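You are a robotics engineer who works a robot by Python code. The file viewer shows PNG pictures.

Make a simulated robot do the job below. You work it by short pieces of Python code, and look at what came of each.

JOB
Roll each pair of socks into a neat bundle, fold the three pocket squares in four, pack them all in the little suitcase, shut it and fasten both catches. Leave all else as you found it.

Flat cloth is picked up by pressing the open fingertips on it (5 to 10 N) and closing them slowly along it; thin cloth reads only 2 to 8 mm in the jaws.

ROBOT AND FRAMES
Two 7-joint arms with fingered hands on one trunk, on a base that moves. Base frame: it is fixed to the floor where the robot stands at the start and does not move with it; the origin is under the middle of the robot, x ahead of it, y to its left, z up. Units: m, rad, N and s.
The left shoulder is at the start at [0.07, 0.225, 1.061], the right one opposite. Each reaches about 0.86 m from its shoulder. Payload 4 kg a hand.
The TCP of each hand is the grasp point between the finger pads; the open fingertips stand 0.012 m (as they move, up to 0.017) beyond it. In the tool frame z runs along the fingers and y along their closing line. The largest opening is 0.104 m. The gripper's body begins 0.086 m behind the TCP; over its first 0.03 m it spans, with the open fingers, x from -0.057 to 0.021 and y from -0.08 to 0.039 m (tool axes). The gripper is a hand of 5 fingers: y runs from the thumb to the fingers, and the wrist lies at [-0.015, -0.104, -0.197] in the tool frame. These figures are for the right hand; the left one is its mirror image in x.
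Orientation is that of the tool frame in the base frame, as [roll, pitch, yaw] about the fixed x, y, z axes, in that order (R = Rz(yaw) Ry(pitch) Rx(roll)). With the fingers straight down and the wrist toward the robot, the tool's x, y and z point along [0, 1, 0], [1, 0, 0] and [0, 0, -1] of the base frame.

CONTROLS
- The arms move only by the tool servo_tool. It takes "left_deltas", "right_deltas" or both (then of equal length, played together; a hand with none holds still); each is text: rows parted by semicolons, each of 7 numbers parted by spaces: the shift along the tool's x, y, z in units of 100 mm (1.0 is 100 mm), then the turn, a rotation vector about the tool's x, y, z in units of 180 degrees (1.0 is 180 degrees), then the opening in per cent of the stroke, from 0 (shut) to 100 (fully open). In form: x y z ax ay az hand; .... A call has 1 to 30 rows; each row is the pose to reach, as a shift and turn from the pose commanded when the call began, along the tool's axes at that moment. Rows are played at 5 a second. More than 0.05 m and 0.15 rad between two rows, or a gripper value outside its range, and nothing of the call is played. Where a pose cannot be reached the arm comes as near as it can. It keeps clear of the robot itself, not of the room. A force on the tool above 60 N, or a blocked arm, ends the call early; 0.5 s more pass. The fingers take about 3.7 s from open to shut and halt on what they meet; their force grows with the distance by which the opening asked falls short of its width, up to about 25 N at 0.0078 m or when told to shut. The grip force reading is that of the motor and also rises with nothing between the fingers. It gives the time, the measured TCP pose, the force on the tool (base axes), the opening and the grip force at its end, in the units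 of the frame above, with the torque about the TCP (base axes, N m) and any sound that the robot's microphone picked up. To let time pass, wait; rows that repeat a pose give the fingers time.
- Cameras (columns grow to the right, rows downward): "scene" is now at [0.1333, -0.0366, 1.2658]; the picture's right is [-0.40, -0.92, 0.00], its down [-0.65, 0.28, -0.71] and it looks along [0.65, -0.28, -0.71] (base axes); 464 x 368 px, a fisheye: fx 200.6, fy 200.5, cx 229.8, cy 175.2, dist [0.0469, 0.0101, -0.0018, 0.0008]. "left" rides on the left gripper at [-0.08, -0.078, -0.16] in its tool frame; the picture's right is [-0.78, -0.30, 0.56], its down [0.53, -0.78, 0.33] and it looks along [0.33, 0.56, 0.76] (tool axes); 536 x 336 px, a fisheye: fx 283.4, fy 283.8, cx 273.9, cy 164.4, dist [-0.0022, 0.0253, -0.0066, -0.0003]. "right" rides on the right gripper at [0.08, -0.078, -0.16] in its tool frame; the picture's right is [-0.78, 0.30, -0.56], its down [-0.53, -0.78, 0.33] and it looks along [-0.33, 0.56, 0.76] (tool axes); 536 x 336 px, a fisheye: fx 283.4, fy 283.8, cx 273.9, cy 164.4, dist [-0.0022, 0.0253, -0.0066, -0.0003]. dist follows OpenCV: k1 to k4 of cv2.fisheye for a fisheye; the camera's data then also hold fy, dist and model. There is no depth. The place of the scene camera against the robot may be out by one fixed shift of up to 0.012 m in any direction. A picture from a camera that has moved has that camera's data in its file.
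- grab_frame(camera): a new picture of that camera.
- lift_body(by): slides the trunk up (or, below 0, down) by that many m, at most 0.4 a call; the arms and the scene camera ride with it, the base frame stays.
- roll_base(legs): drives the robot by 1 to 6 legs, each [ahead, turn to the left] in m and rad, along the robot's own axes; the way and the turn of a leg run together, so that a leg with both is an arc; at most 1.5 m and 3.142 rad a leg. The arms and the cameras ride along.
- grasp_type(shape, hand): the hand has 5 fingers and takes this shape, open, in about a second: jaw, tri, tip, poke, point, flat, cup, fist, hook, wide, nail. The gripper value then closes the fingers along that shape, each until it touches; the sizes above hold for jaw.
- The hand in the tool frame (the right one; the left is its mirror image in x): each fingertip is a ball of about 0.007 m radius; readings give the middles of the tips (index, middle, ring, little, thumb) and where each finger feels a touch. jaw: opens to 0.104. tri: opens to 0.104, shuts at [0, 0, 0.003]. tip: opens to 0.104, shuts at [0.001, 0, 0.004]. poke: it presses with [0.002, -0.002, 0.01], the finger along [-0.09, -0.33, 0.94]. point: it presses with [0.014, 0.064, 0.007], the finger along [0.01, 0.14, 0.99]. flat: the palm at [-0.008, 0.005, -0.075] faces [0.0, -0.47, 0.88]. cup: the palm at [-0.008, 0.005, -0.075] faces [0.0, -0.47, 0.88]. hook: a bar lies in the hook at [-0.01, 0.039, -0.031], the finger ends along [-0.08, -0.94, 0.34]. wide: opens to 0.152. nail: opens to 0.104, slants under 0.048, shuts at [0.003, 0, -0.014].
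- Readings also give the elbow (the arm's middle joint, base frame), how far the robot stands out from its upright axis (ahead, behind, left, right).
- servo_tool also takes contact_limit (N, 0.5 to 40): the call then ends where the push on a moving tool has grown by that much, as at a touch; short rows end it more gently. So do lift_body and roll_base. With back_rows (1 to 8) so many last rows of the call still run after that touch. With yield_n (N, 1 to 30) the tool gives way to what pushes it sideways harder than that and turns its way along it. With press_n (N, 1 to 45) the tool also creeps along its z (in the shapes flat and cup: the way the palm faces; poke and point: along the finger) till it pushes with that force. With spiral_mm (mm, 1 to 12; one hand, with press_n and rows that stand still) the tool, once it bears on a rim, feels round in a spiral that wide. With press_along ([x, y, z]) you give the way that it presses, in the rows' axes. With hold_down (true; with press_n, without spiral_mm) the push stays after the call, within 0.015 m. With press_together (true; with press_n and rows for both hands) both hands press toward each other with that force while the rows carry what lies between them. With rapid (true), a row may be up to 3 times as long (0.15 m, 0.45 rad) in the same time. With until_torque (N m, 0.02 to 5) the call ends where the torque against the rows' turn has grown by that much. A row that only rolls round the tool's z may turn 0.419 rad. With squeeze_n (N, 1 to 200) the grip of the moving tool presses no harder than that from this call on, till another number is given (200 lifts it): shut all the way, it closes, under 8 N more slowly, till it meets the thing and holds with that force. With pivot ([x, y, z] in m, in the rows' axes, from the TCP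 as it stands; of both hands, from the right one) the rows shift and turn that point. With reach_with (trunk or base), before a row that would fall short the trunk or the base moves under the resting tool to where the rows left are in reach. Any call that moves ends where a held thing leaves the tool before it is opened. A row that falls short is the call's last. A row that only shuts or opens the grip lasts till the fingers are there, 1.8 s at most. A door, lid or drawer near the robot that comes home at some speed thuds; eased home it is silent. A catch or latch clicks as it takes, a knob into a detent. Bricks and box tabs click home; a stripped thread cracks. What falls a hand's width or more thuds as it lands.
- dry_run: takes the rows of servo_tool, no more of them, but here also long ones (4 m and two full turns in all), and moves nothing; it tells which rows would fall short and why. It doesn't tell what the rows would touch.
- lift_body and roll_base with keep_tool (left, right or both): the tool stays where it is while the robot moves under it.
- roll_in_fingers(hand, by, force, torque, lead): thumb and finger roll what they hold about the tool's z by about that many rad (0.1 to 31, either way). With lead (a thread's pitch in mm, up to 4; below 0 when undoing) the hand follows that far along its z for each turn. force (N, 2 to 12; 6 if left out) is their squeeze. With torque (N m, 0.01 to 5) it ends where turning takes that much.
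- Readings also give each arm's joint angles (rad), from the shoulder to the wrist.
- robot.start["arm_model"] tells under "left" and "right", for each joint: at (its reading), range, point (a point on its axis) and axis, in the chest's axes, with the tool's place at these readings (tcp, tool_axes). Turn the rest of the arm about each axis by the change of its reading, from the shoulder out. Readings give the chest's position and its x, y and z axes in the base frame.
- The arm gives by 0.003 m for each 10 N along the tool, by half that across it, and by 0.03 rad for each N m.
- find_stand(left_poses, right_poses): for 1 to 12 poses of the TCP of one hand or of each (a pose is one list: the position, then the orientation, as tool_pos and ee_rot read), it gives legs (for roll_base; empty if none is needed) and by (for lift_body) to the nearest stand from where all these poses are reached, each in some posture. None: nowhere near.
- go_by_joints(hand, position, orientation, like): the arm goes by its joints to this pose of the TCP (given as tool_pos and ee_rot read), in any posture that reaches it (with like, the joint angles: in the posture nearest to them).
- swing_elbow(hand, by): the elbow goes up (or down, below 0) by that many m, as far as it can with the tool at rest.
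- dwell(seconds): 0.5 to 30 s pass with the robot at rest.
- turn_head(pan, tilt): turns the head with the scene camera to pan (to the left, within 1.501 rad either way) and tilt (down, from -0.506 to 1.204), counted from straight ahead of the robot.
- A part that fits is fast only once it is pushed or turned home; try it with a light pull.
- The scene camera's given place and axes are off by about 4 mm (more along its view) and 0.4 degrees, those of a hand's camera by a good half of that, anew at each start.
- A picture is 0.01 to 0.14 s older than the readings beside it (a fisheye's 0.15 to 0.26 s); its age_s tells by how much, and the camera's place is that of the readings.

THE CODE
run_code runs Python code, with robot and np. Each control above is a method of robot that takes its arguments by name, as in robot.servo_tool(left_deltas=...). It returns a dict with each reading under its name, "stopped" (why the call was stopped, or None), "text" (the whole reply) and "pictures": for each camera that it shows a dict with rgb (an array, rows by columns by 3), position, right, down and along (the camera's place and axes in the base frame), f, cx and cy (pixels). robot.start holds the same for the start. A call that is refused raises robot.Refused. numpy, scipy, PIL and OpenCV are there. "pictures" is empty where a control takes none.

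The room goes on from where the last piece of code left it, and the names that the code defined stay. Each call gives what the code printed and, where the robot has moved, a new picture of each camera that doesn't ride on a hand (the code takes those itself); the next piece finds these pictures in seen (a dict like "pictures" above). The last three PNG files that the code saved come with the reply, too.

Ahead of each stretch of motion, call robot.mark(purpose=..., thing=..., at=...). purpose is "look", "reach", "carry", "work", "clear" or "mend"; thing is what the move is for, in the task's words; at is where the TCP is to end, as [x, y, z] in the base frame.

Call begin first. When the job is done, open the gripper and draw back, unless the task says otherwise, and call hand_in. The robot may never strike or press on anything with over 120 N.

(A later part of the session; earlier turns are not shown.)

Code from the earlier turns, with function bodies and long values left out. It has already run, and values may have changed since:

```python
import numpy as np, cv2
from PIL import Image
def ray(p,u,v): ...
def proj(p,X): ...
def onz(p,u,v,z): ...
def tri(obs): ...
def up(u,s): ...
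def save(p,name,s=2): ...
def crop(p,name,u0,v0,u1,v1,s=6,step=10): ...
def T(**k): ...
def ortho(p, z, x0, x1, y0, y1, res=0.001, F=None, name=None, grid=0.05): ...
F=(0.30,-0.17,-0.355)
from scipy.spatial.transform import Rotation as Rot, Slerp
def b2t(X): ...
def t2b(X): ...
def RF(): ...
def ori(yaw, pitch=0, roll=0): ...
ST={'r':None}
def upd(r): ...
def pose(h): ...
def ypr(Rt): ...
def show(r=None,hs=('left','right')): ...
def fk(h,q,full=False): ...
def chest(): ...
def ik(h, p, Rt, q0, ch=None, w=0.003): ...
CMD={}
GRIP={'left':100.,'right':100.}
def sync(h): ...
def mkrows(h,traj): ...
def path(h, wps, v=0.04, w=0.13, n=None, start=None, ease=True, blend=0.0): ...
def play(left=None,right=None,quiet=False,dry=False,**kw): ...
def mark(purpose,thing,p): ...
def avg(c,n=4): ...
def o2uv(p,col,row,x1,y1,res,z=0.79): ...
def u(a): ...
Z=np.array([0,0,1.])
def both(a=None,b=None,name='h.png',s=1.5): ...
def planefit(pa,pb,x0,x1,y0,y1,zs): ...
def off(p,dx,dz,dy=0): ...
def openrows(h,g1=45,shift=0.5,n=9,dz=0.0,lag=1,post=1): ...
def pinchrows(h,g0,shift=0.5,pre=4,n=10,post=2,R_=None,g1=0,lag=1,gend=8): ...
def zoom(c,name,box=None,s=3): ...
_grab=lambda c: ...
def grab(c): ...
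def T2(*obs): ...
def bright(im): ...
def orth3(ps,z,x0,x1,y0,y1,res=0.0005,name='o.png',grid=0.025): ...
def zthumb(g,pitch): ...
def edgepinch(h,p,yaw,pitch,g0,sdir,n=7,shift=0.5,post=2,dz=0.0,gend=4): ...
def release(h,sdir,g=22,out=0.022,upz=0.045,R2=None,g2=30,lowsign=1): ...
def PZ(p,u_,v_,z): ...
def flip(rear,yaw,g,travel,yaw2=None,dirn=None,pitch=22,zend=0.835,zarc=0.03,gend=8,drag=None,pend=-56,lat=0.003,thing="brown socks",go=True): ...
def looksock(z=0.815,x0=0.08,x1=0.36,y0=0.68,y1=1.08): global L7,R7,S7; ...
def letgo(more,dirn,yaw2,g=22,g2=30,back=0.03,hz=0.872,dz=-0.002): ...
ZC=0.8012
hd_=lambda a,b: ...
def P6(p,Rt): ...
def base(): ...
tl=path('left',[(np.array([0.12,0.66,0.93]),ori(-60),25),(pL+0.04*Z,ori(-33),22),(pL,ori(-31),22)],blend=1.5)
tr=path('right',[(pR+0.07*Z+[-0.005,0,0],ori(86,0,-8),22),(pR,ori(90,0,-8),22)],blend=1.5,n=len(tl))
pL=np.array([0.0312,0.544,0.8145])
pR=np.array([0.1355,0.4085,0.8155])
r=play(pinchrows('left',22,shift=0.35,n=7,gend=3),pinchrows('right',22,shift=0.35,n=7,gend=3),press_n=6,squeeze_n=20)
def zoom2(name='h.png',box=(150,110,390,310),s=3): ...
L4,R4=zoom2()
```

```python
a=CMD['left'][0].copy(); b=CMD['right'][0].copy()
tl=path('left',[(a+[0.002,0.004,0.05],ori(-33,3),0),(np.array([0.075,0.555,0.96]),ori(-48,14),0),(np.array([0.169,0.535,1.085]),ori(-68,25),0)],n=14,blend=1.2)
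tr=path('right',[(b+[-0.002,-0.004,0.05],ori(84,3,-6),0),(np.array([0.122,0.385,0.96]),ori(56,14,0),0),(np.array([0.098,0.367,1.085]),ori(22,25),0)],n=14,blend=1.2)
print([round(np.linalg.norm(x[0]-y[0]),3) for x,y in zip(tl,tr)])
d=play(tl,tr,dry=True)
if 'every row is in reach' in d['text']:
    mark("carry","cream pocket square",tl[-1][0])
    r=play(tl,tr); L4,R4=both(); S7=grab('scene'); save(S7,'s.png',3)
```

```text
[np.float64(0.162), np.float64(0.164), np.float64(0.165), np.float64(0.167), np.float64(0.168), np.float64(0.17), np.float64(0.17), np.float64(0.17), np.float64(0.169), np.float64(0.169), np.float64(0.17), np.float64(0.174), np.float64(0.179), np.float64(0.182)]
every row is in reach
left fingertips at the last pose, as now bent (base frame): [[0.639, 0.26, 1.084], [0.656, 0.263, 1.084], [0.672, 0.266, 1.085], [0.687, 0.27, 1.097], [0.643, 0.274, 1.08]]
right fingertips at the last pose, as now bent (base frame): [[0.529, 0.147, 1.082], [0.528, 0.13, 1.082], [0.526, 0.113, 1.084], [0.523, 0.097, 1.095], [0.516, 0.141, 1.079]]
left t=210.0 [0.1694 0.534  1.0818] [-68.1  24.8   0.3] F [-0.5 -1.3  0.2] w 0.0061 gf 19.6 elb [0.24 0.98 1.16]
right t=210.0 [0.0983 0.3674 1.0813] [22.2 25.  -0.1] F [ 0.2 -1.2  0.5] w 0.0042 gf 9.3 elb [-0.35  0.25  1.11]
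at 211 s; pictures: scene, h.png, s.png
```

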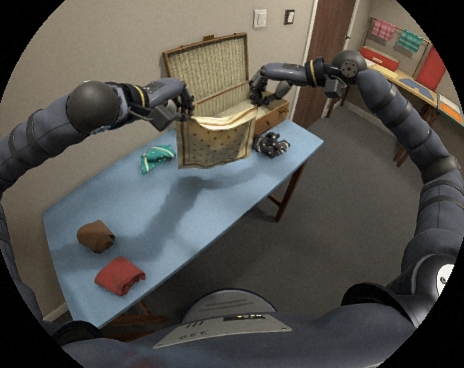

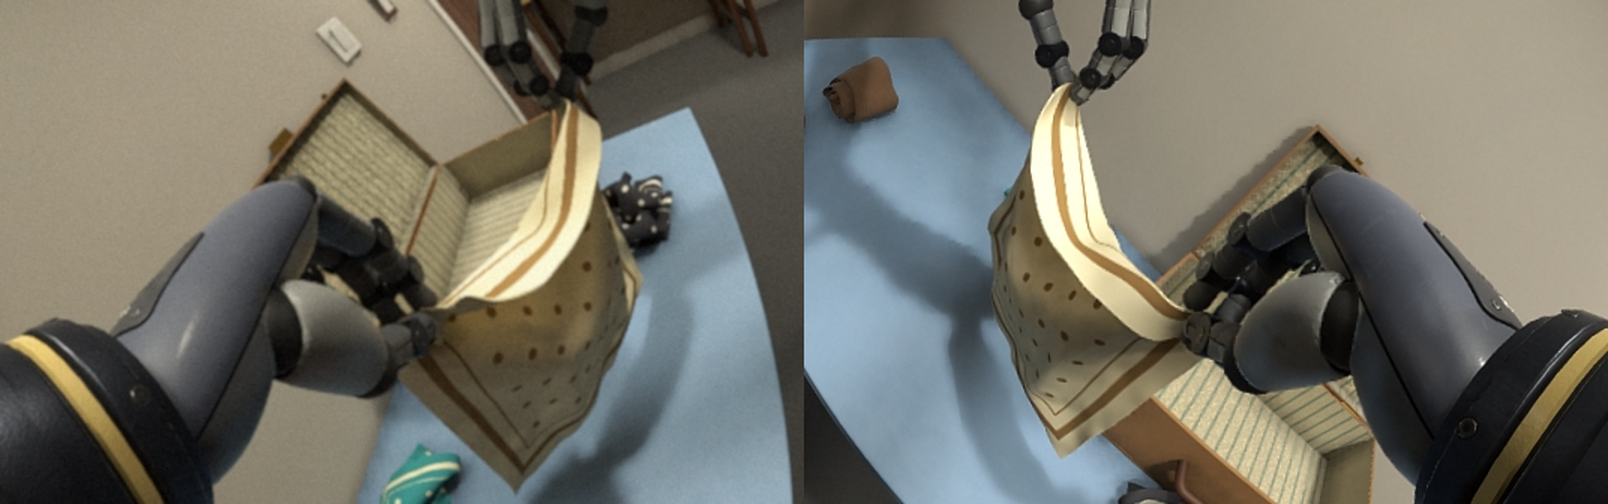

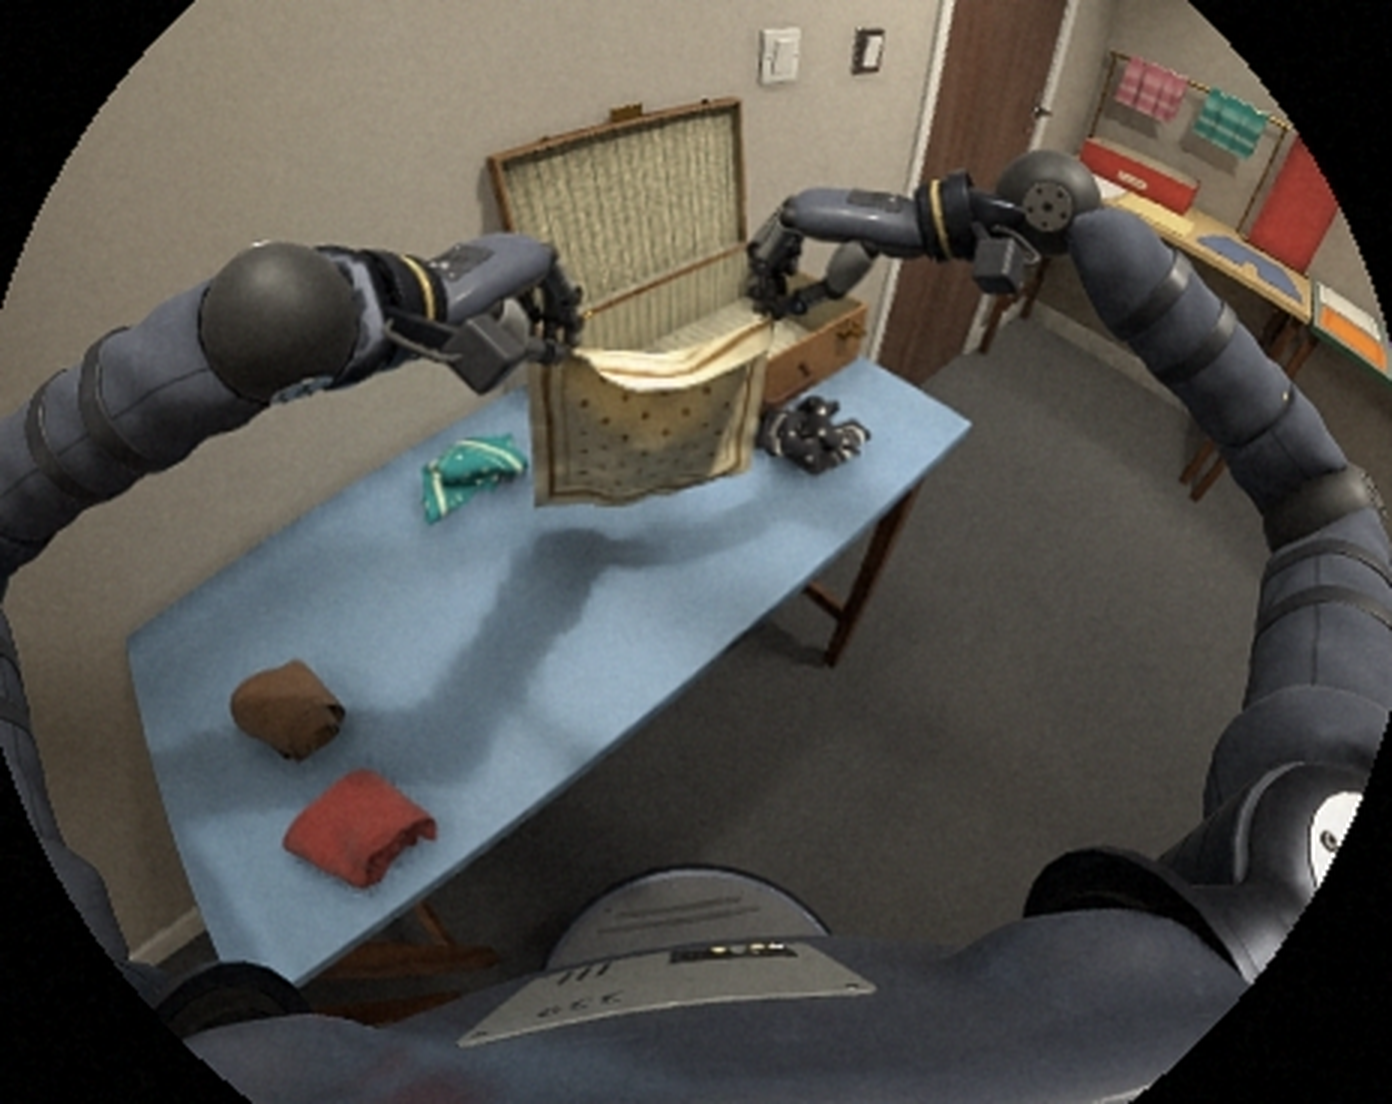

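```python
mark("carry","cream pocket square",(0.12,0.76,1.08))
r=upd(robot.roll_base(legs=[[-0.02,0.25],[-0.11,0.15]])); sync('left'); sync('right'); show(r); print(base())
L4,R4=both(); S7=grab('scene'); crop(S7,'s.png',130,60,330,280,s=5)
```

```text
left t=213.4 [0.1131 0.7709 1.0809] [-44.9  24.8   0.3] F [ 0.8 -2.8  0.2] w 0.0061 gf 20.1 elb [-0.    1.21  1.16]
right t=213.4 [0.113  0.59   1.0808] [45.4 24.9 -0.1] F [ 0.9 -1.3  1.1] w 0.0042 gf 8.5 elb [-0.25  0.31  1.11]
[-0.4033  0.8453 -0.2   ]
at 214 s; pictures: scene, h.png, s.png
```

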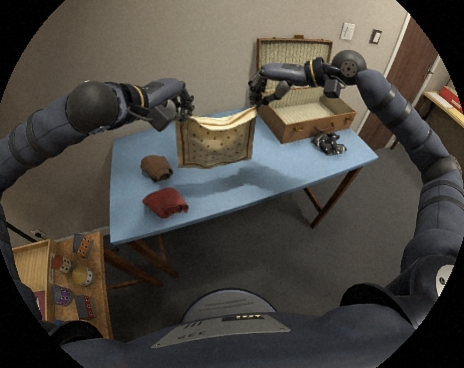

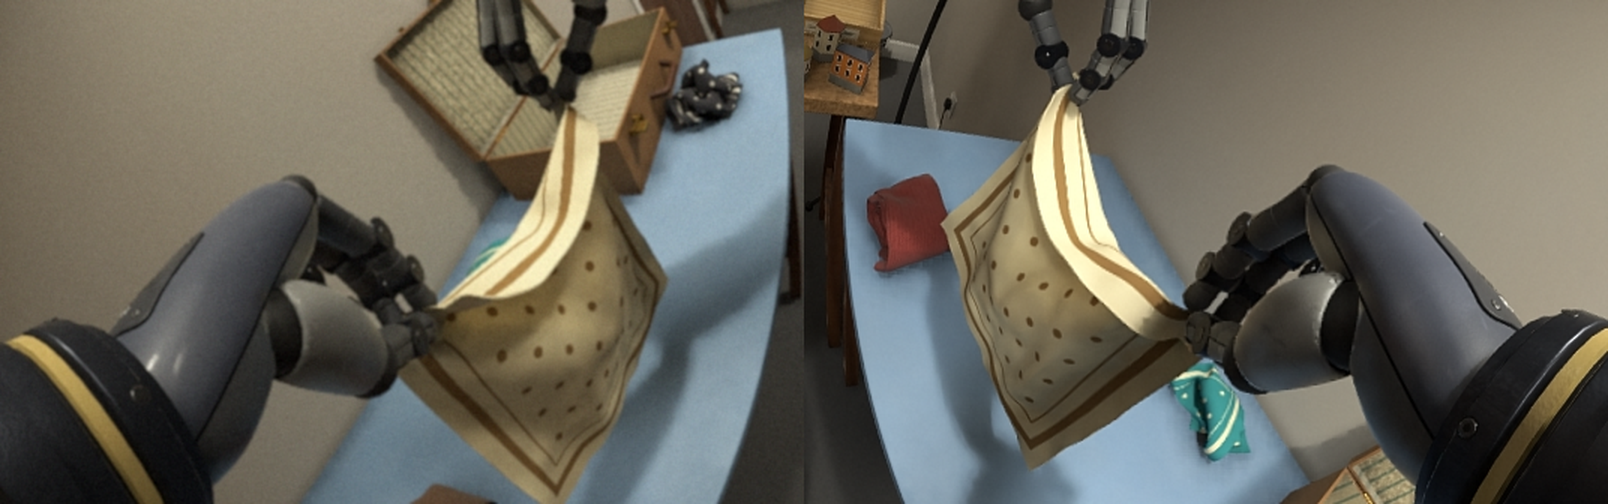

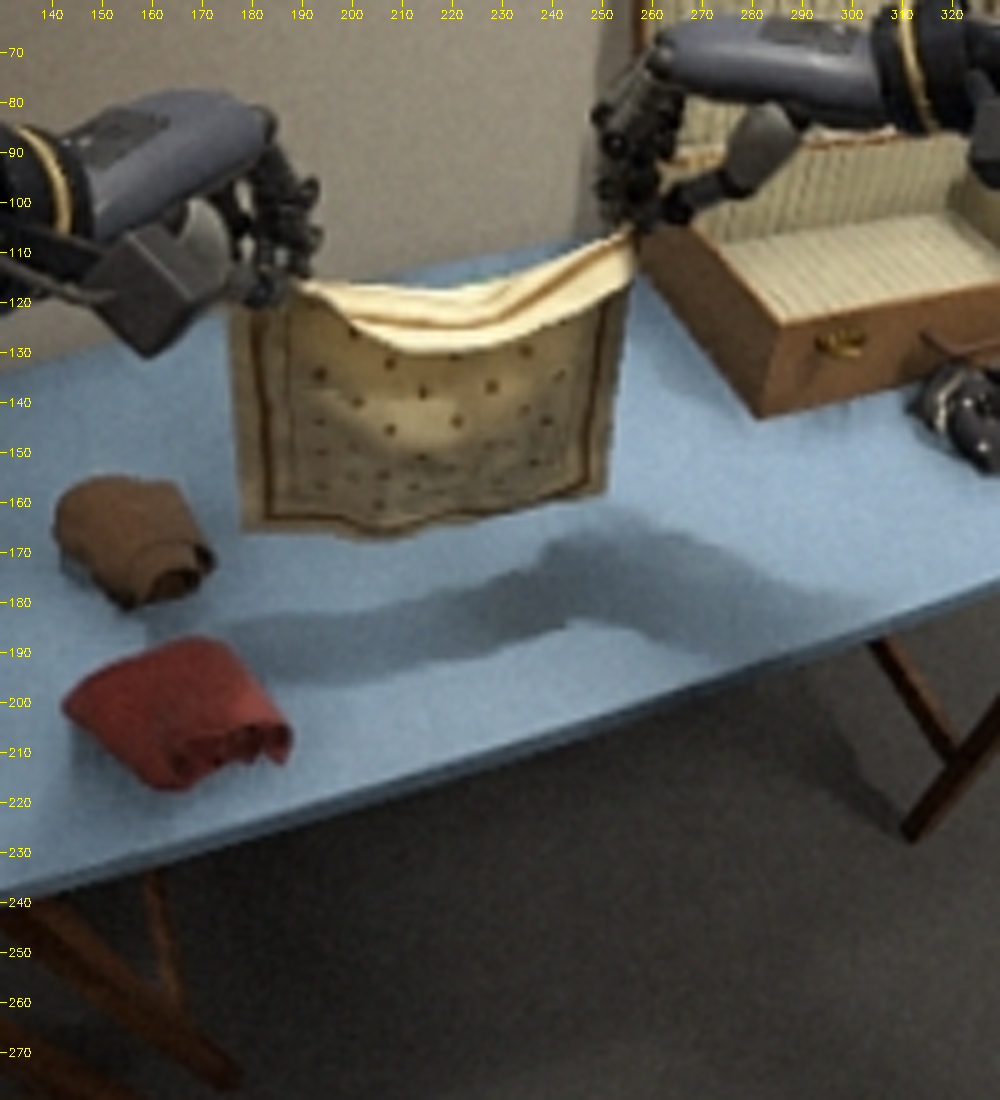

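```python
k=1.5
BL=T2((S7,178,165.5),(L4,up(559,k),up(505,k)),(R4,up(941-804,k),up(222,k)))
BR=T2((S7,250.6,157.7),(L4,up(667,k),up(277,k)),(R4,up(1031-804,k),up(470,k)))
print(np.linalg.norm(BL-BR))
orth3([S7],0.802,-0.03,0.53,0.3,1.1,res=0.00075,grid=0.05)
```

```text
[0.0949 0.811  0.9207] [0.0217 0.0042 0.0184]
[0.1075 0.5905 0.8731] [0.0106 0.0033 0.0086]
0.2259108608864586
at 214 s; pictures: o.png
```

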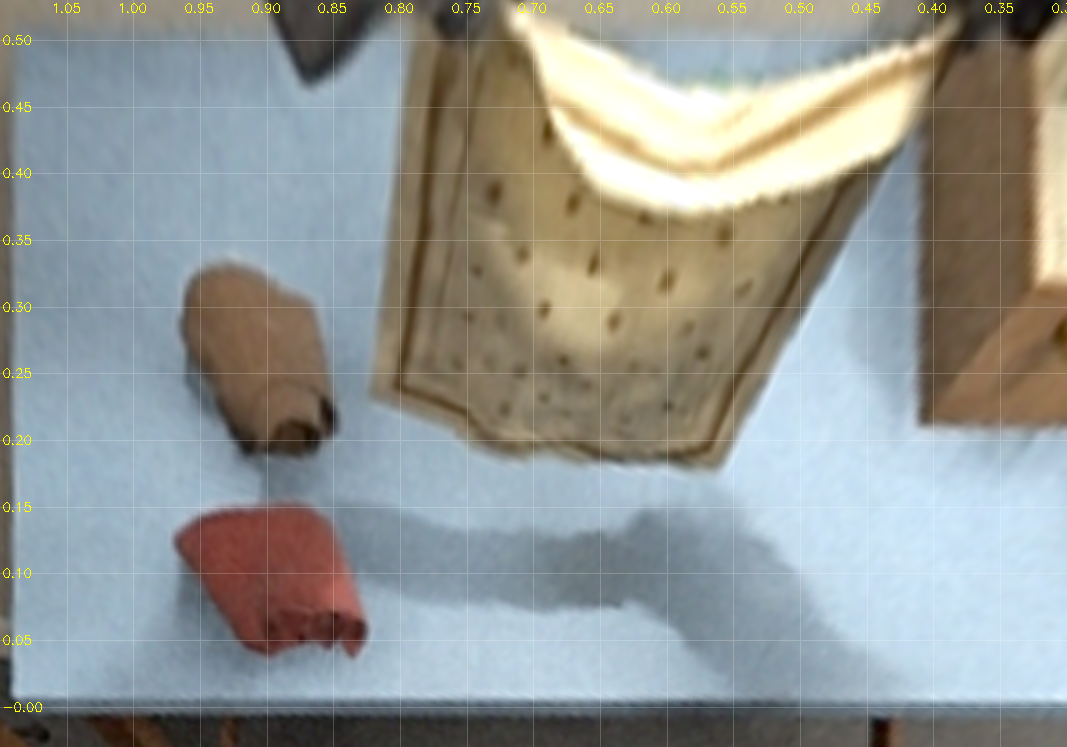

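```python
L4,R4=both(s=1.5); S7=grab('scene'); crop(S7,'s.png',150,90,290,200,s=7); print(ST['r']['clock'])
```

```text
213.4
at 217 s; pictures: h.png, s.png
```

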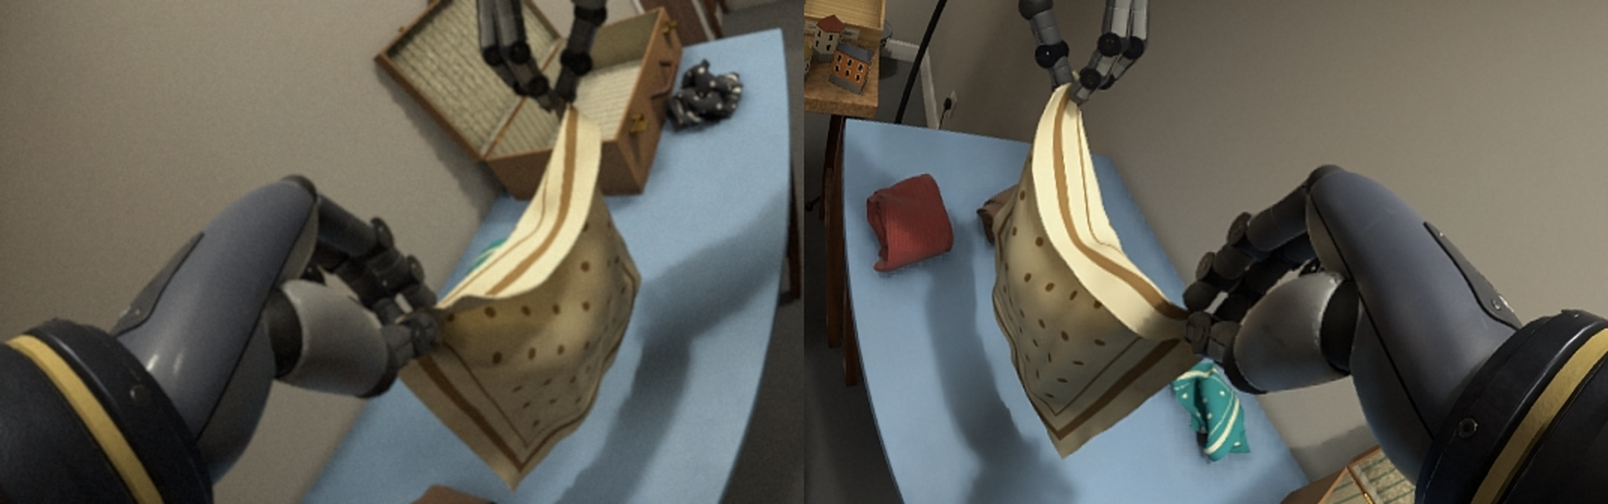

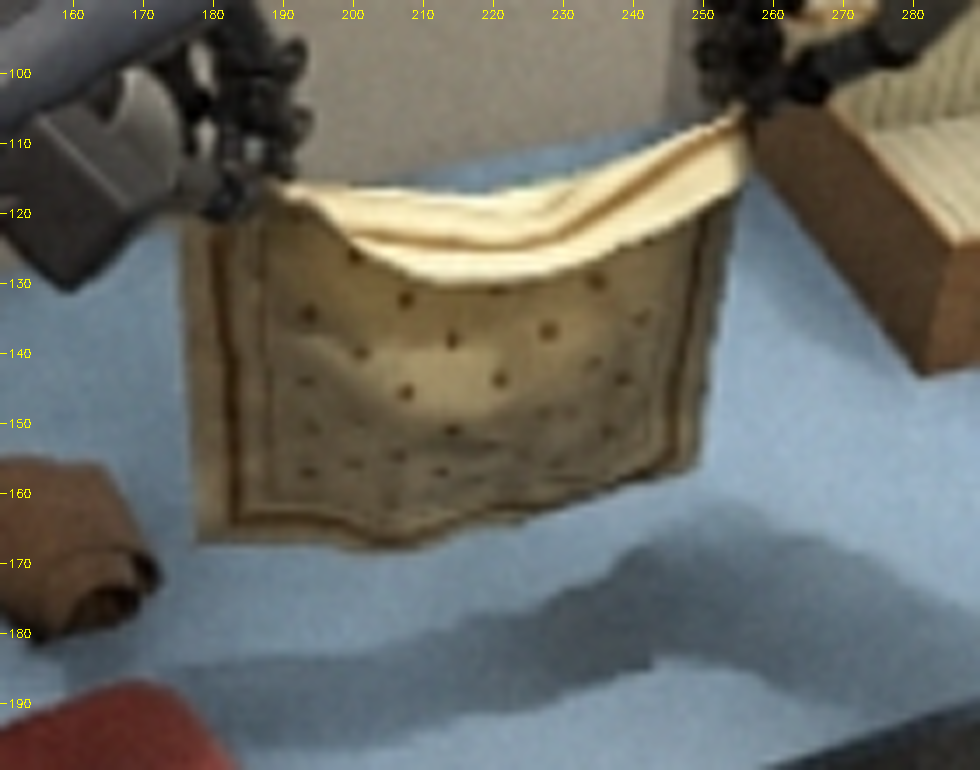

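```python
BL=T2((S7,177.5,167),(L4,up(512,k),up(491,k)))
BR=T2((S7,249.2,156.3),(R4,up(1062-804,k),up(459,k)))
print(np.linalg.norm(BL-BR))
```

```text
[0.1517 0.8208 0.8842] [0.0019 0.0019]
[0.1395 0.5866 0.8573] [0.0013 0.0013]
0.236081433166726
at 217 s; pictures: none, as the robot has not moved
```

```python
W=[(0.055,0.26,25),(0.025,0.243,25),(0.04,0.22,24),(0.105,0.185,20),(0.17,0.145,15),(0.222,0.10,12)]
tl=path('left',[(np.array([x,0.772,0.80+h-0.024]),ori(-45,a),0) for x,h,a in W],v=0.018,blend=1)
tr=path('right',[(np.array([x,0.584,0.80+h]),ori(45,a),0) for x,h,a in W],v=0.018,blend=1)
n=max(len(tl),len(tr))
def two(WL,WR,v=0.018,blend=1,w=0.13):
    # both hands through matching waypoints, in step
    A=[(CMD['left'][0],CMD['left'][1],GRIP['left'])]+WL; B=[(CMD['right'][0],CMD['right'][1],GRIP['right'])]+WR
    c=[max(np.linalg.norm(X[i+1][0]-X[i][0])/v for X in (A,B)) for i in range(len(WL))]
    c=[max(c[i],max((X[i][1].inv()*X[i+1][1]).magnitude()/w for X in (A,B)),1e-3) for i in range(len(WL))]
    s=np.r_[0,np.cumsum(c)]; T=s[-1]; n=max(1,int(np.ceil(T+(1 if T>2 else 0))))
    k=np.ones(n)
    if n>3: k[0]=0.55; k[-1]=0.45
    ss=np.cumsum(k)/k.sum()*T; out=[]
    for X in (A,B):
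        sl=Slerp(s,Rot.concatenate([x[1] for x in X])); Pp=np.array([x[0] for x in X]); G=[x[2] for x in X]; o=[]
        for t in ss:
            t=min(t,T); b=min(blend,t,T-t)
            p=np.mean([[np.interp(t+e*b,s,Pp[:,i]) for i in range(3)] for e in np.linspace(-1,1,9)],0)
            o.append((p,sl(t),float(np.interp(t,s,G))))
        out.append(o)
    return out
tl,tr=two([(np.array([x,0.772,0.80+h-0.024]),ori(-45,a),0) for x,h,a in W],[(np.array([x,0.584,0.80+h]),ori(45,a),0) for x,h,a in W])
d=play(tl,tr,dry=True)
def settle(n=3):
    import time; time.sleep(1.0)
if 'every row is in reach' in d['text']:
    mark("work","cream pocket square",tl[-1][0])
    r=play(tl,tr); settle(); L4,R4=both(); S7=avg('scene',3)
    orth3([L4,S7,R4],ZC,-0.02,0.3,0.5,0.86,res=0.0007,grid=0.05)
```

```text
every row is in reach
left fingertips at the last pose, as now bent (base frame): [[0.775, 0.464, 0.877], [0.79, 0.474, 0.876], [0.804, 0.483, 0.878], [0.817, 0.49, 0.891], [0.774, 0.479, 0.877]]
right fingertips at the last pose, as now bent (base frame): [[0.717, 0.312, 0.899], [0.723, 0.295, 0.899], [0.726, 0.277, 0.902], [0.732, 0.264, 0.914], [0.707, 0.3, 0.899]]
left t=222.5 [0.2212 0.7728 0.8772] [-45.   12.2  -0.2] F [ 0.  -1.5  0.9] w 0.0061 gf 20.0 elb [0.01 1.17 1.09]
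right t=222.5 [0.2212 0.5841 0.9004] [45.2 12.3 -0.1] F [-0.2 -1.4  0.4] w 0.0042 gf 8.8 elb [-0.16  0.37  1.05]
at 223 s; pictures: scene, h.png, o.png
```

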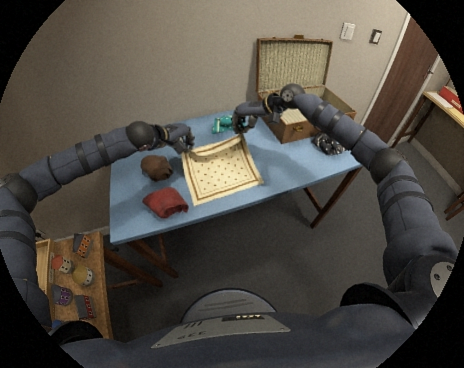

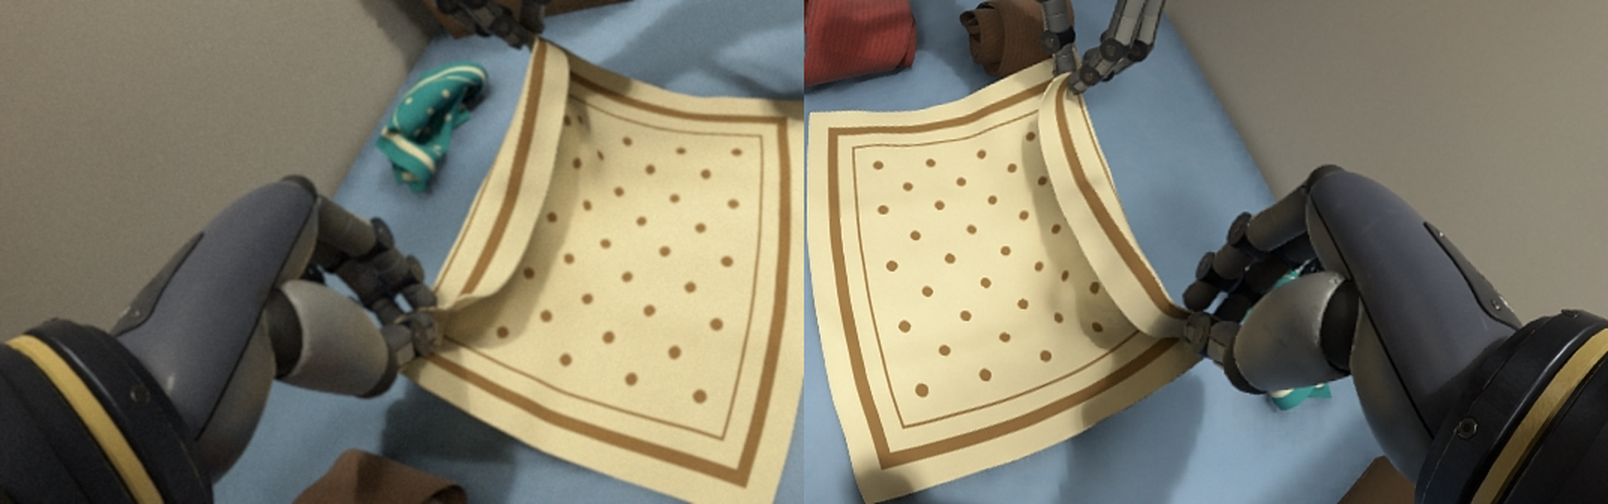

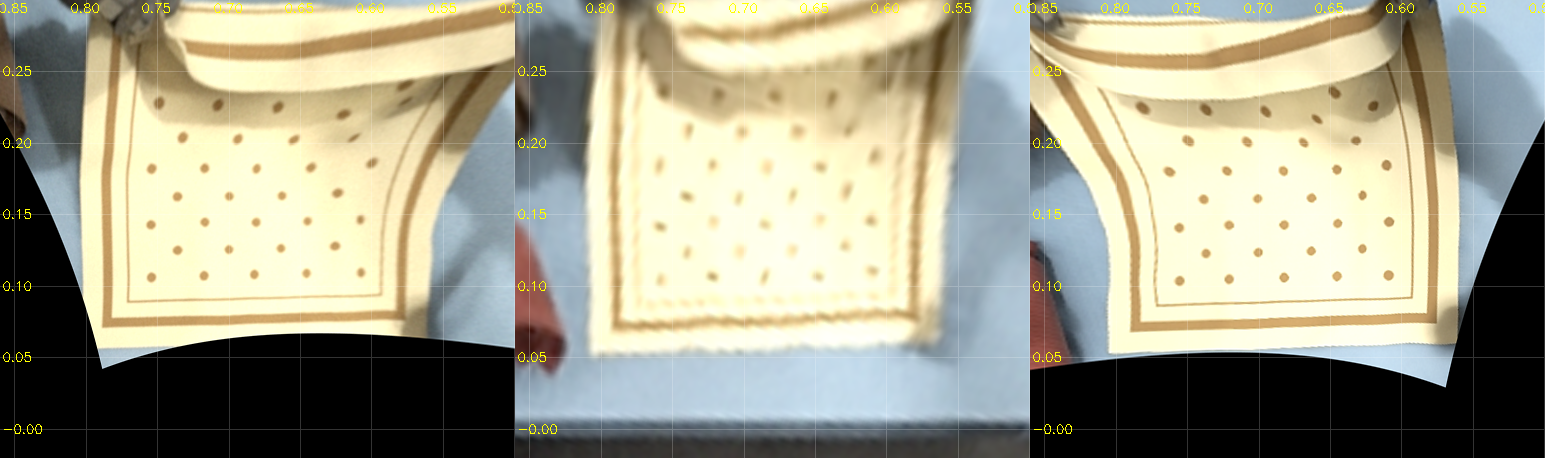

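```python
WL=[(np.array([x,y,0.80+h]),ori(-45,a),0) for x,y,h,a in [(0.185,0.773,0.078,16),(0.14,0.774,0.06,22),(0.105,0.775,0.036,28),(0.096,0.775,0.025,30)]]
WR=[(np.array([x,y,0.80+h]),ori(45,a),0) for x,y,h,a in [(0.185,0.585,0.094,16),(0.138,0.585,0.07,22),(0.10,0.586,0.038,28),(0.089,0.586,0.025,30)]]
tl,tr=two(WL,WR,v=0.016)
d=play(tl,tr,dry=True)
if 'every row is in reach' in d['text']:
    mark("work","cream pocket square",tl[-1][0])
    r=play(tl,tr); settle(); L4,R4=both(); S7=avg('scene',3)
    orth3([L4,S7,R4],0.808,-0.02,0.26,0.5,0.86,res=0.0007,grid=0.05)
```

```text
every row is in reach
left fingertips at the last pose, as now bent (base frame): [[0.657, 0.511, 0.829], [0.673, 0.521, 0.828], [0.687, 0.531, 0.829], [0.698, 0.541, 0.841], [0.657, 0.525, 0.825]]
right fingertips at the last pose, as now bent (base frame): [[0.593, 0.36, 0.827], [0.599, 0.343, 0.827], [0.601, 0.325, 0.828], [0.605, 0.31, 0.84], [0.584, 0.348, 0.823]]
left t=225.4 [0.0954 0.7756 0.8267] [-45.1  30.   -0.1] F [ 1.1 -0.9  0.8] w 0.0061 gf 19.4 elb [-0.06  1.23  0.98]
right t=225.4 [0.088  0.5865 0.8249] [44.9 30.1  0.2] F [ 1.5 -1.8  2.2] w 0.0042 gf 9.0 elb [-0.31  0.32  1.  ]
at 225 s; pictures: scene, h.png, o.png
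```

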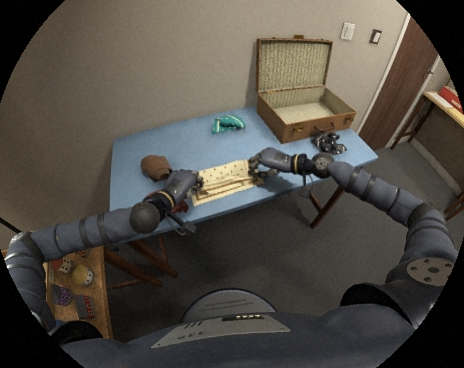

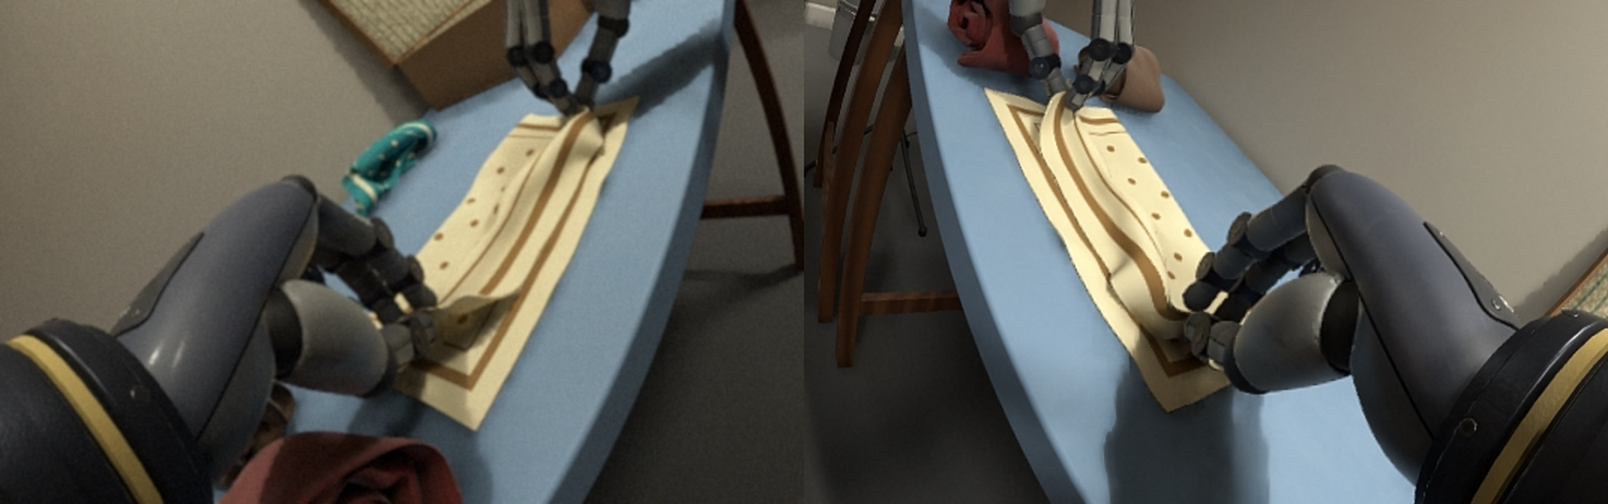

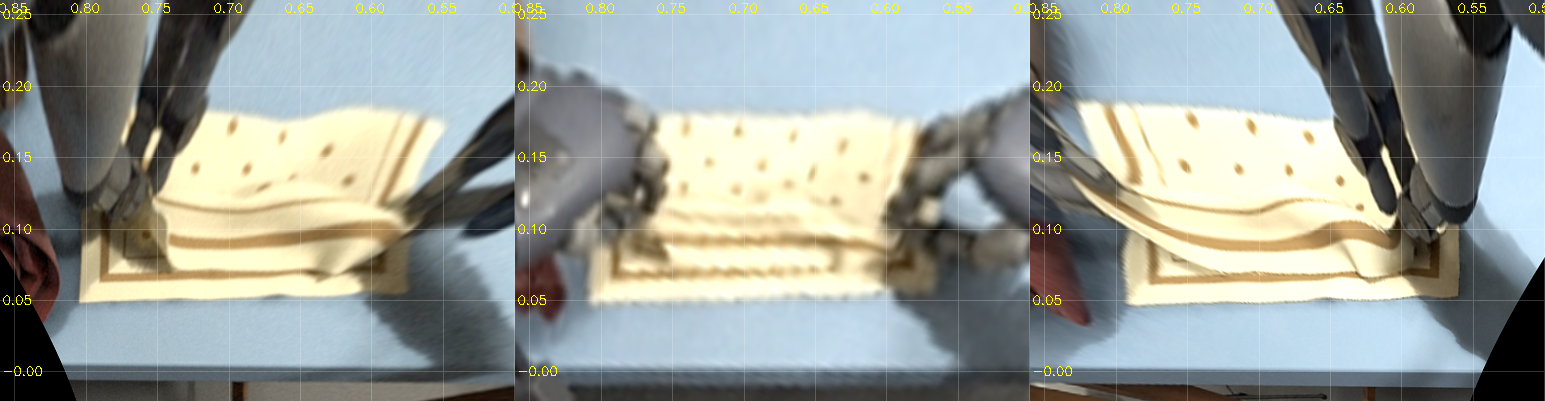

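```python
def corner_release(h,p,yaw,pitch,g=20,out=0.014,upz=0.05,g2=26):
    Rt=ori(yaw,pitch); b=-u(yaw); sp=np.sin(np.radians(pitch))
    t=[]
    for f in (0.35,0.7,1.0,1.0):
        t.append((p+b*0.004*f+Z*sp*g*0.00052*f,Rt,g*f))
    q=t[-1][0]
    t+=[(q+b*out*0.45+0.004*Z,Rt,g),(q+b*out+0.014*Z,Rt,g),(q+b*out*1.2+0.032*Z,ori(yaw,pitch-4),g2),(q+b*out*1.3+upz*Z,ori(yaw,pitch-8),g2)]
    return t
pl=np.array([0.082,0.777,0.8205]); pr=np.array([0.078,0.583,0.8205])
tl=path('left',[(pl,ori(-45,30),0)],n=3)+corner_release('left',pl,-45,30)
tr=path('right',[(pr,ori(45,30),0)],n=3)+corner_release('right',pr,45,30)
mark("clear","cream pocket square",tl[-1][0])
r=play(tl,tr); settle(); L4,R4=both(); S7=avg('scene',3)
orth3([L4,S7,R4],0.804,-0.02,0.26,0.5,0.86,res=0.0007,grid=0.05)
```

```text
left t=228.0 [0.0656 0.7933 0.8771] [-45.   22.1  -0.1] F [ 2.4 -0.8  1.2] w 0.0264 gf 0.1 elb [-0.04  1.24  1.03]
right t=228.0 [0.0617 0.5677 0.8764] [44.9 22.2  0.2] F [ 0.3 -1.7  0.7] w 0.0272 gf 0.0 elb [-0.32  0.29  1.05]
at 228 s; pictures: scene, h.png, o.png
```

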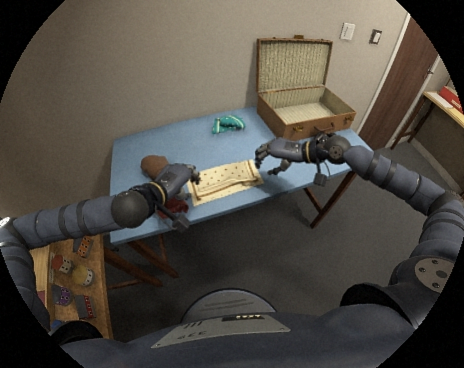

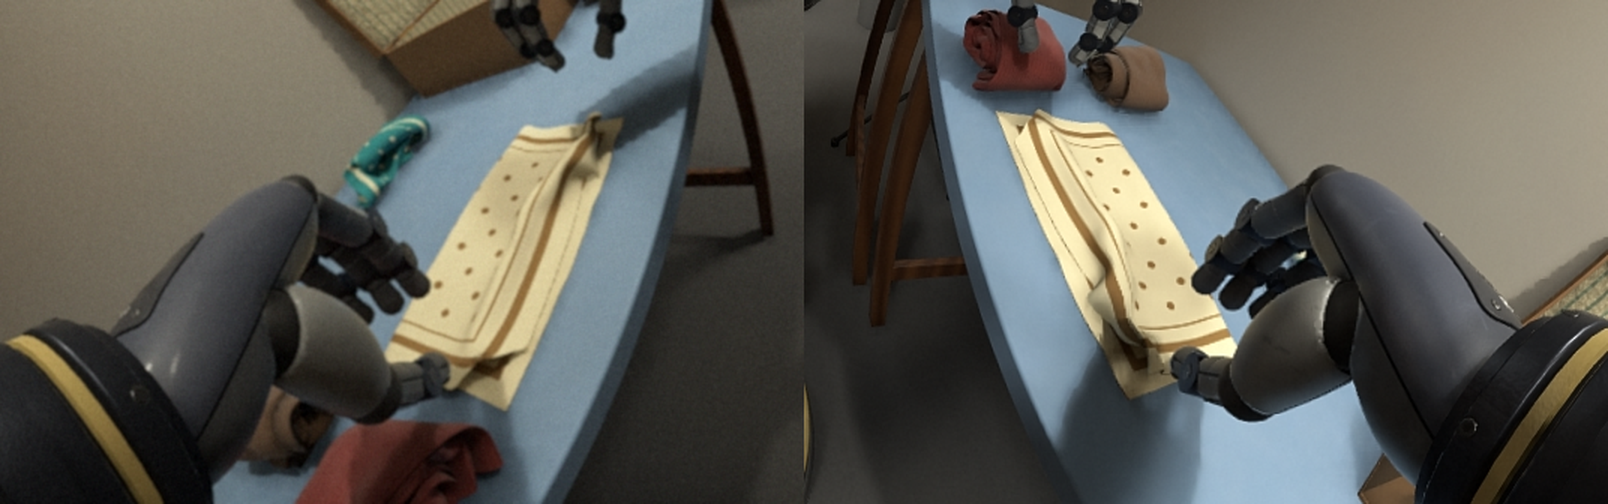

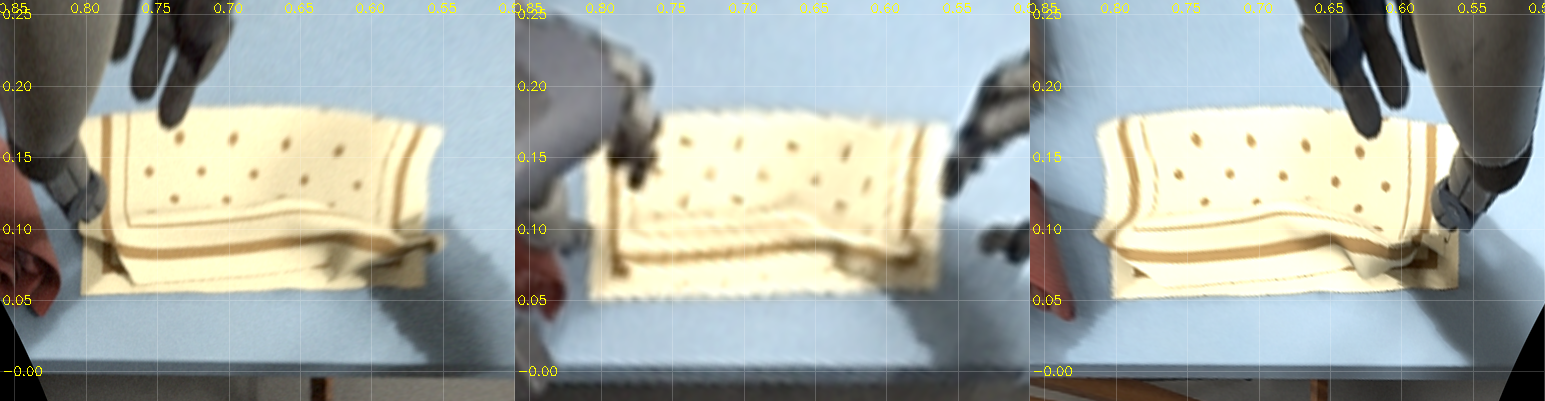

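```python
L4=avg('left',4); R4=avg('right',4)
a=L4['rgb'][195:295,245:365]; b=R4['rgb'][165:275,175:295]; c=L4['rgb'][65:135,355:425]; d_=R4['rgb'][65:125,120:190]
im=np.zeros((1100,1440,3),np.uint8)
for x,(yy,xx),s in ((a,(0,0),6),(b,(0,720),6),(c,(680,720),6),(d_,(680,0),6)):
    z=cv2.resize(x,None,fx=s,fy=s,interpolation=cv2.INTER_CUBIC); im[yy:yy+z.shape[0],xx:xx+z.shape[1]]=z
Image.fromarray(im).save('z.png')
```

```text
at 228 s; pictures: z.png
```

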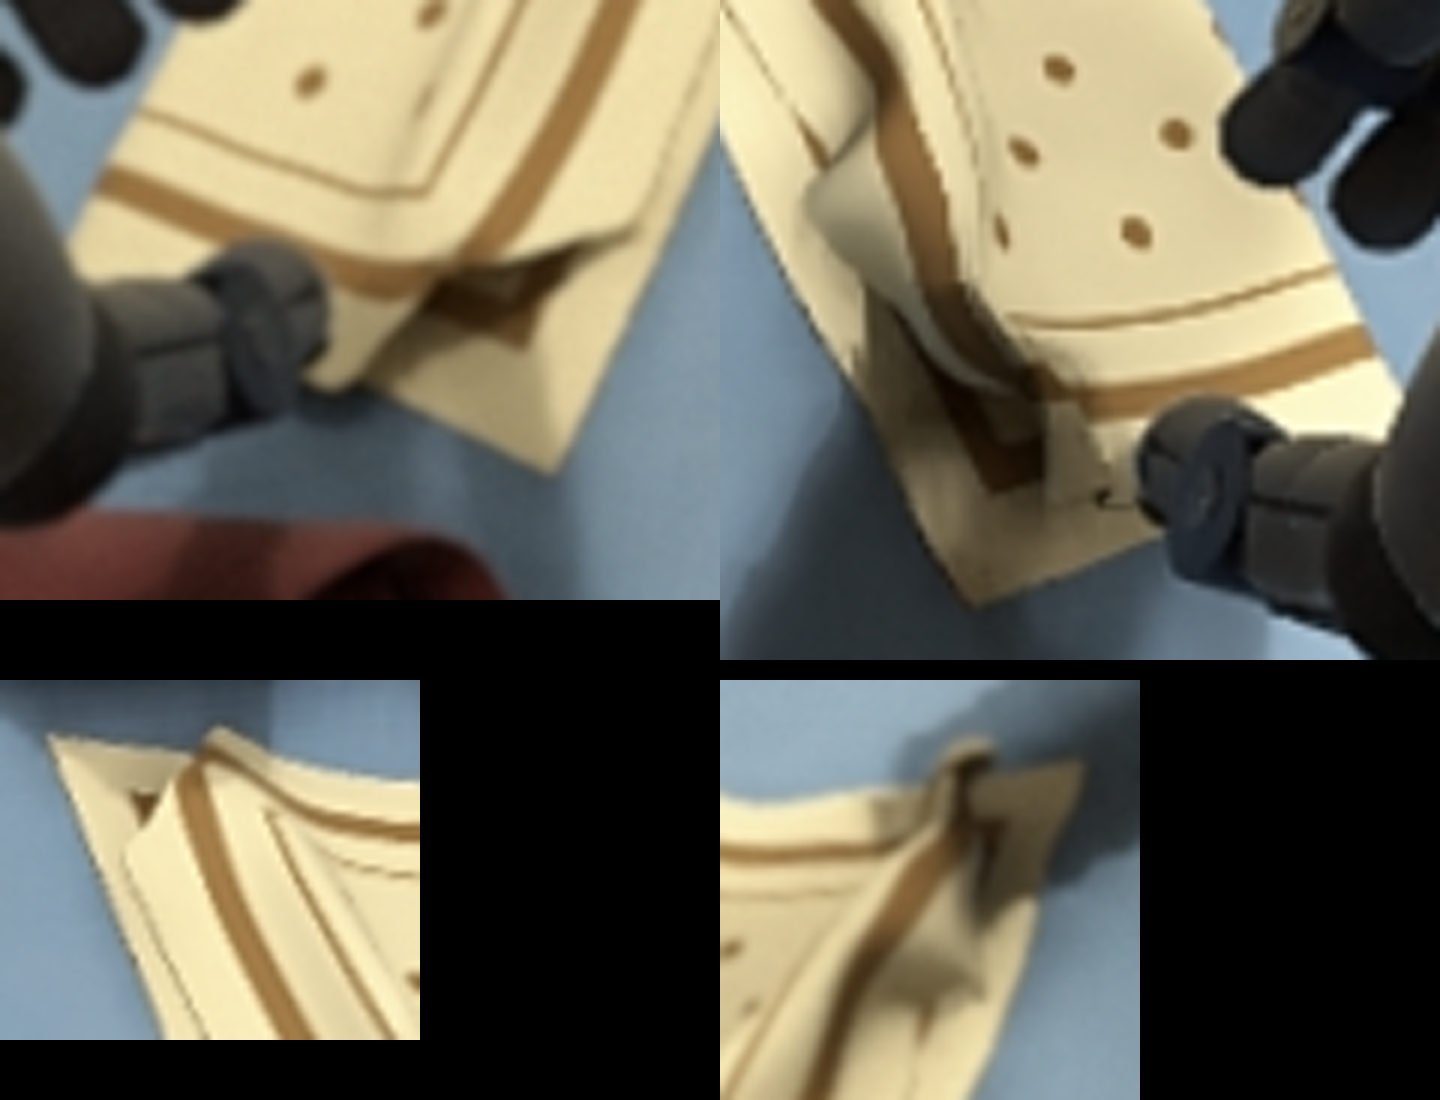

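```python
T2((L4,299.5,259.5),(R4,156,72.5)); T2((L4,350,233.5),(R4,140.5,93)); T2((L4,321,238.5),(R4,151.5,78)); T2((L4,315,226.5),(R4,164.5,85))
print('right'); T2((R4,226,228),(L4,395,78)); T2((R4,229,247),(L4,398,85)); T2((R4,189,199),(L4,397,116))
PZ(L4,337,274,ZC); PZ(R4,217.5,266,ZC)
```

```text
[0.0909 0.806  0.811 ] [0.001 0.001]
[0.0599 0.7676 0.8048] [0.0002 0.0002]
[0.0744 0.7831 0.8176] [0.0012 0.0012]
[0.0894 0.7738 0.8167] [0.0005 0.0005]
right
[0.0726 0.5847 0.8233] [0.0003 0.0003]
[0.0817 0.5725 0.8041] [0.0002 0.0002]
[0.0662 0.6271 0.8034] [0.0002 0.0002]
[0.0555 0.8036 0.8012]
[0.0623 0.5607 0.8012]
at 228 s; pictures: none, as the robot has not moved
```

```python
Rt=ori(-39,25); p=np.array([0.0744,0.7831,0])+0.001*u(-39)-0.002*u(51); p[2]=zthumb(16,25)+0.003
tl=path('left',[(p+0.02*Z-0.003*u(-39),Rt,16),(p,Rt,16)],v=0.015)
tl+=[(p+0.001*u(-39),Rt,10),(p+0.002*u(-39),Rt,4),(p+0.003*u(-39),Rt,0),(p+0.003*u(-39),Rt,0)]
mark("mend","cream pocket square's corner",p)
r=play(left=tl,squeeze_n=8); La=grab('left')
q=CMD['left'][0]
tl=path('left',[(q+0.018*Z,ori(-39,15),0),(q+0.026*Z+0.002*u(-39),ori(-39,-15),0)],v=0.012)
r=play(left=tl); settle(); Lb=grab('left'); Rb=grab('right')
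def tiles(items,name='z.png',s=5):
    ims=[cv2.resize(p['rgb'][b[1]:b[3],b[0]:b[2]],None,fx=s,fy=s,interpolation=cv2.INTER_CUBIC) for p,b in items]
    H=max(i.shape[0] for i in ims); Image.fromarray(np.hstack([np.pad(i,((0,H-i.shape[0]),(0,4),(0,0))) for i in ims])).save(name)
tiles([(La,(240,170,360,290)),(Lb,(240,170,360,290)),(Rb,(115,25,205,125))],s=4)
```

```text
left t=231.5 [0.0755 0.7794 0.8217] [-39.1  24.8  -0.1] F [ 1.5 -3.3  0.9] w 0.0 gf 8.4 elb [-0.05  1.21  0.98]
left t=233.4 [0.0778 0.778  0.8484] [-38.8 -15.1   0.2] F [ 0.4 -0.   0. ] w 0.0 gf 3.4 elb [0.02 1.13 1.06]
at 234 s; pictures: scene, z.png
```

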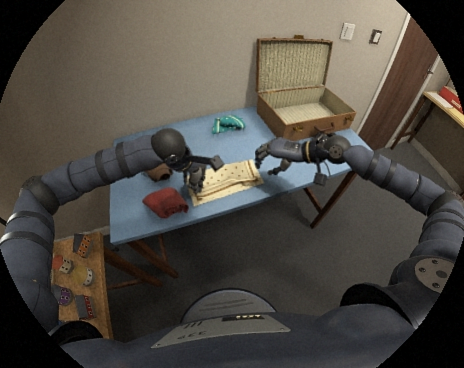

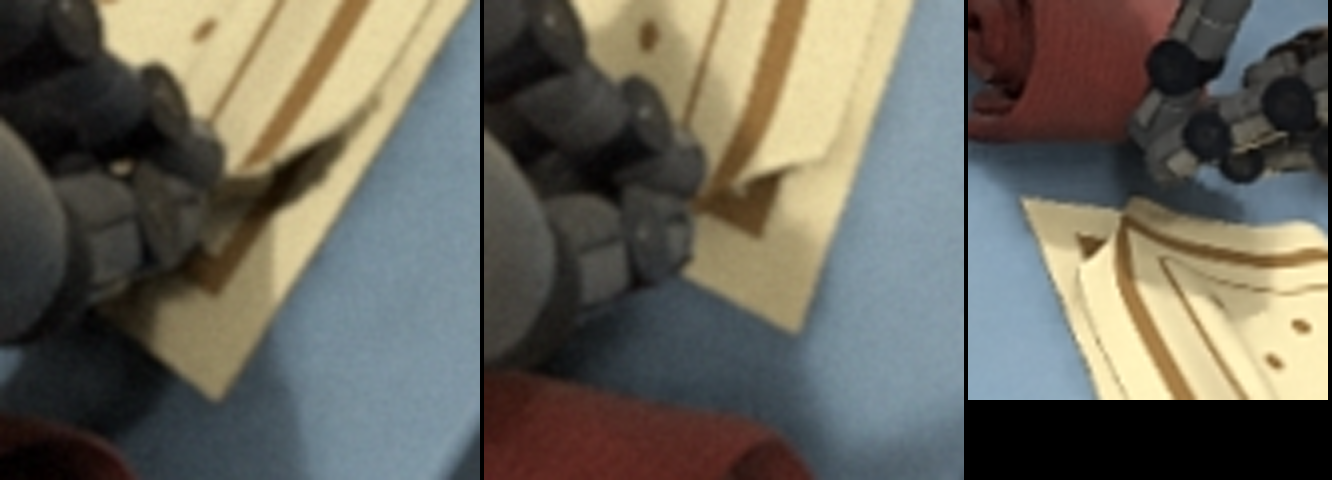

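```python
def edgepinch2(h,p,Rt,g0,sdir,z0,n=6,shift=0.5,post=2,gend=3):
    rows=[]
    for k in range(1,n+1+post):
        g=g0*(1-min(k,n)/n); gs=max(g0*(1-min(max(k-1,0),n)/n),gend)
        q=np.array(p)+u(sdir)*shift*(g0-gs)*0.00104; q[2]=z0; rows.append((q,Rt,g))
    return rows
p=np.array([0.117,0.789,0.815]); Rt=ori(90,0)
tl=path('left',[(np.array([0.08,0.82,0.90]),ori(-45,0),15),(np.array([0.12,0.98,0.93]),ori(-65,15),25)],blend=1.5,n=9)
tr=path('right',[(np.array([0.09,0.64,0.89]),ori(65,10),22),(p+0.04*Z,Rt,22)],blend=1.5,n=10)
d=play(tl,tr,dry=True)
if 'every row is in reach' in d['text']:
    mark("reach","cream pocket square",p)
    r=play(tl,tr); L4,R4=both()
    orth3([L4,R4],0.802,-0.02,0.26,0.5,0.9,res=0.0006,grid=0.05)
```

```text
every row is in reach
left fingertips at the last pose, as now bent (base frame): [[0.746, 0.704, 0.928], [0.764, 0.705, 0.928], [0.781, 0.706, 0.932], [0.796, 0.709, 0.944], [0.753, 0.714, 0.926]]
right fingertips at the last pose, as now bent (base frame): [[0.685, 0.551, 0.852], [0.701, 0.546, 0.852], [0.717, 0.54, 0.856], [0.732, 0.537, 0.868], [0.676, 0.51, 0.853]]
left t=238.9 [0.12   0.9803 0.9318] [-64.9  15.3  -0.1] F [-0.1 -1.1  0.7] w 0.0276 gf 0.1 elb [-0.15  1.35  1.11]
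right t=238.9 [0.1164 0.7899 0.8562] [89.9  0.1  0.2] F [-0.1 -1.4  0.5] w 0.0224 gf 0.0 elb [-0.09  0.47  1.04]
at 239 s; pictures: scene, h.png, o.png
```

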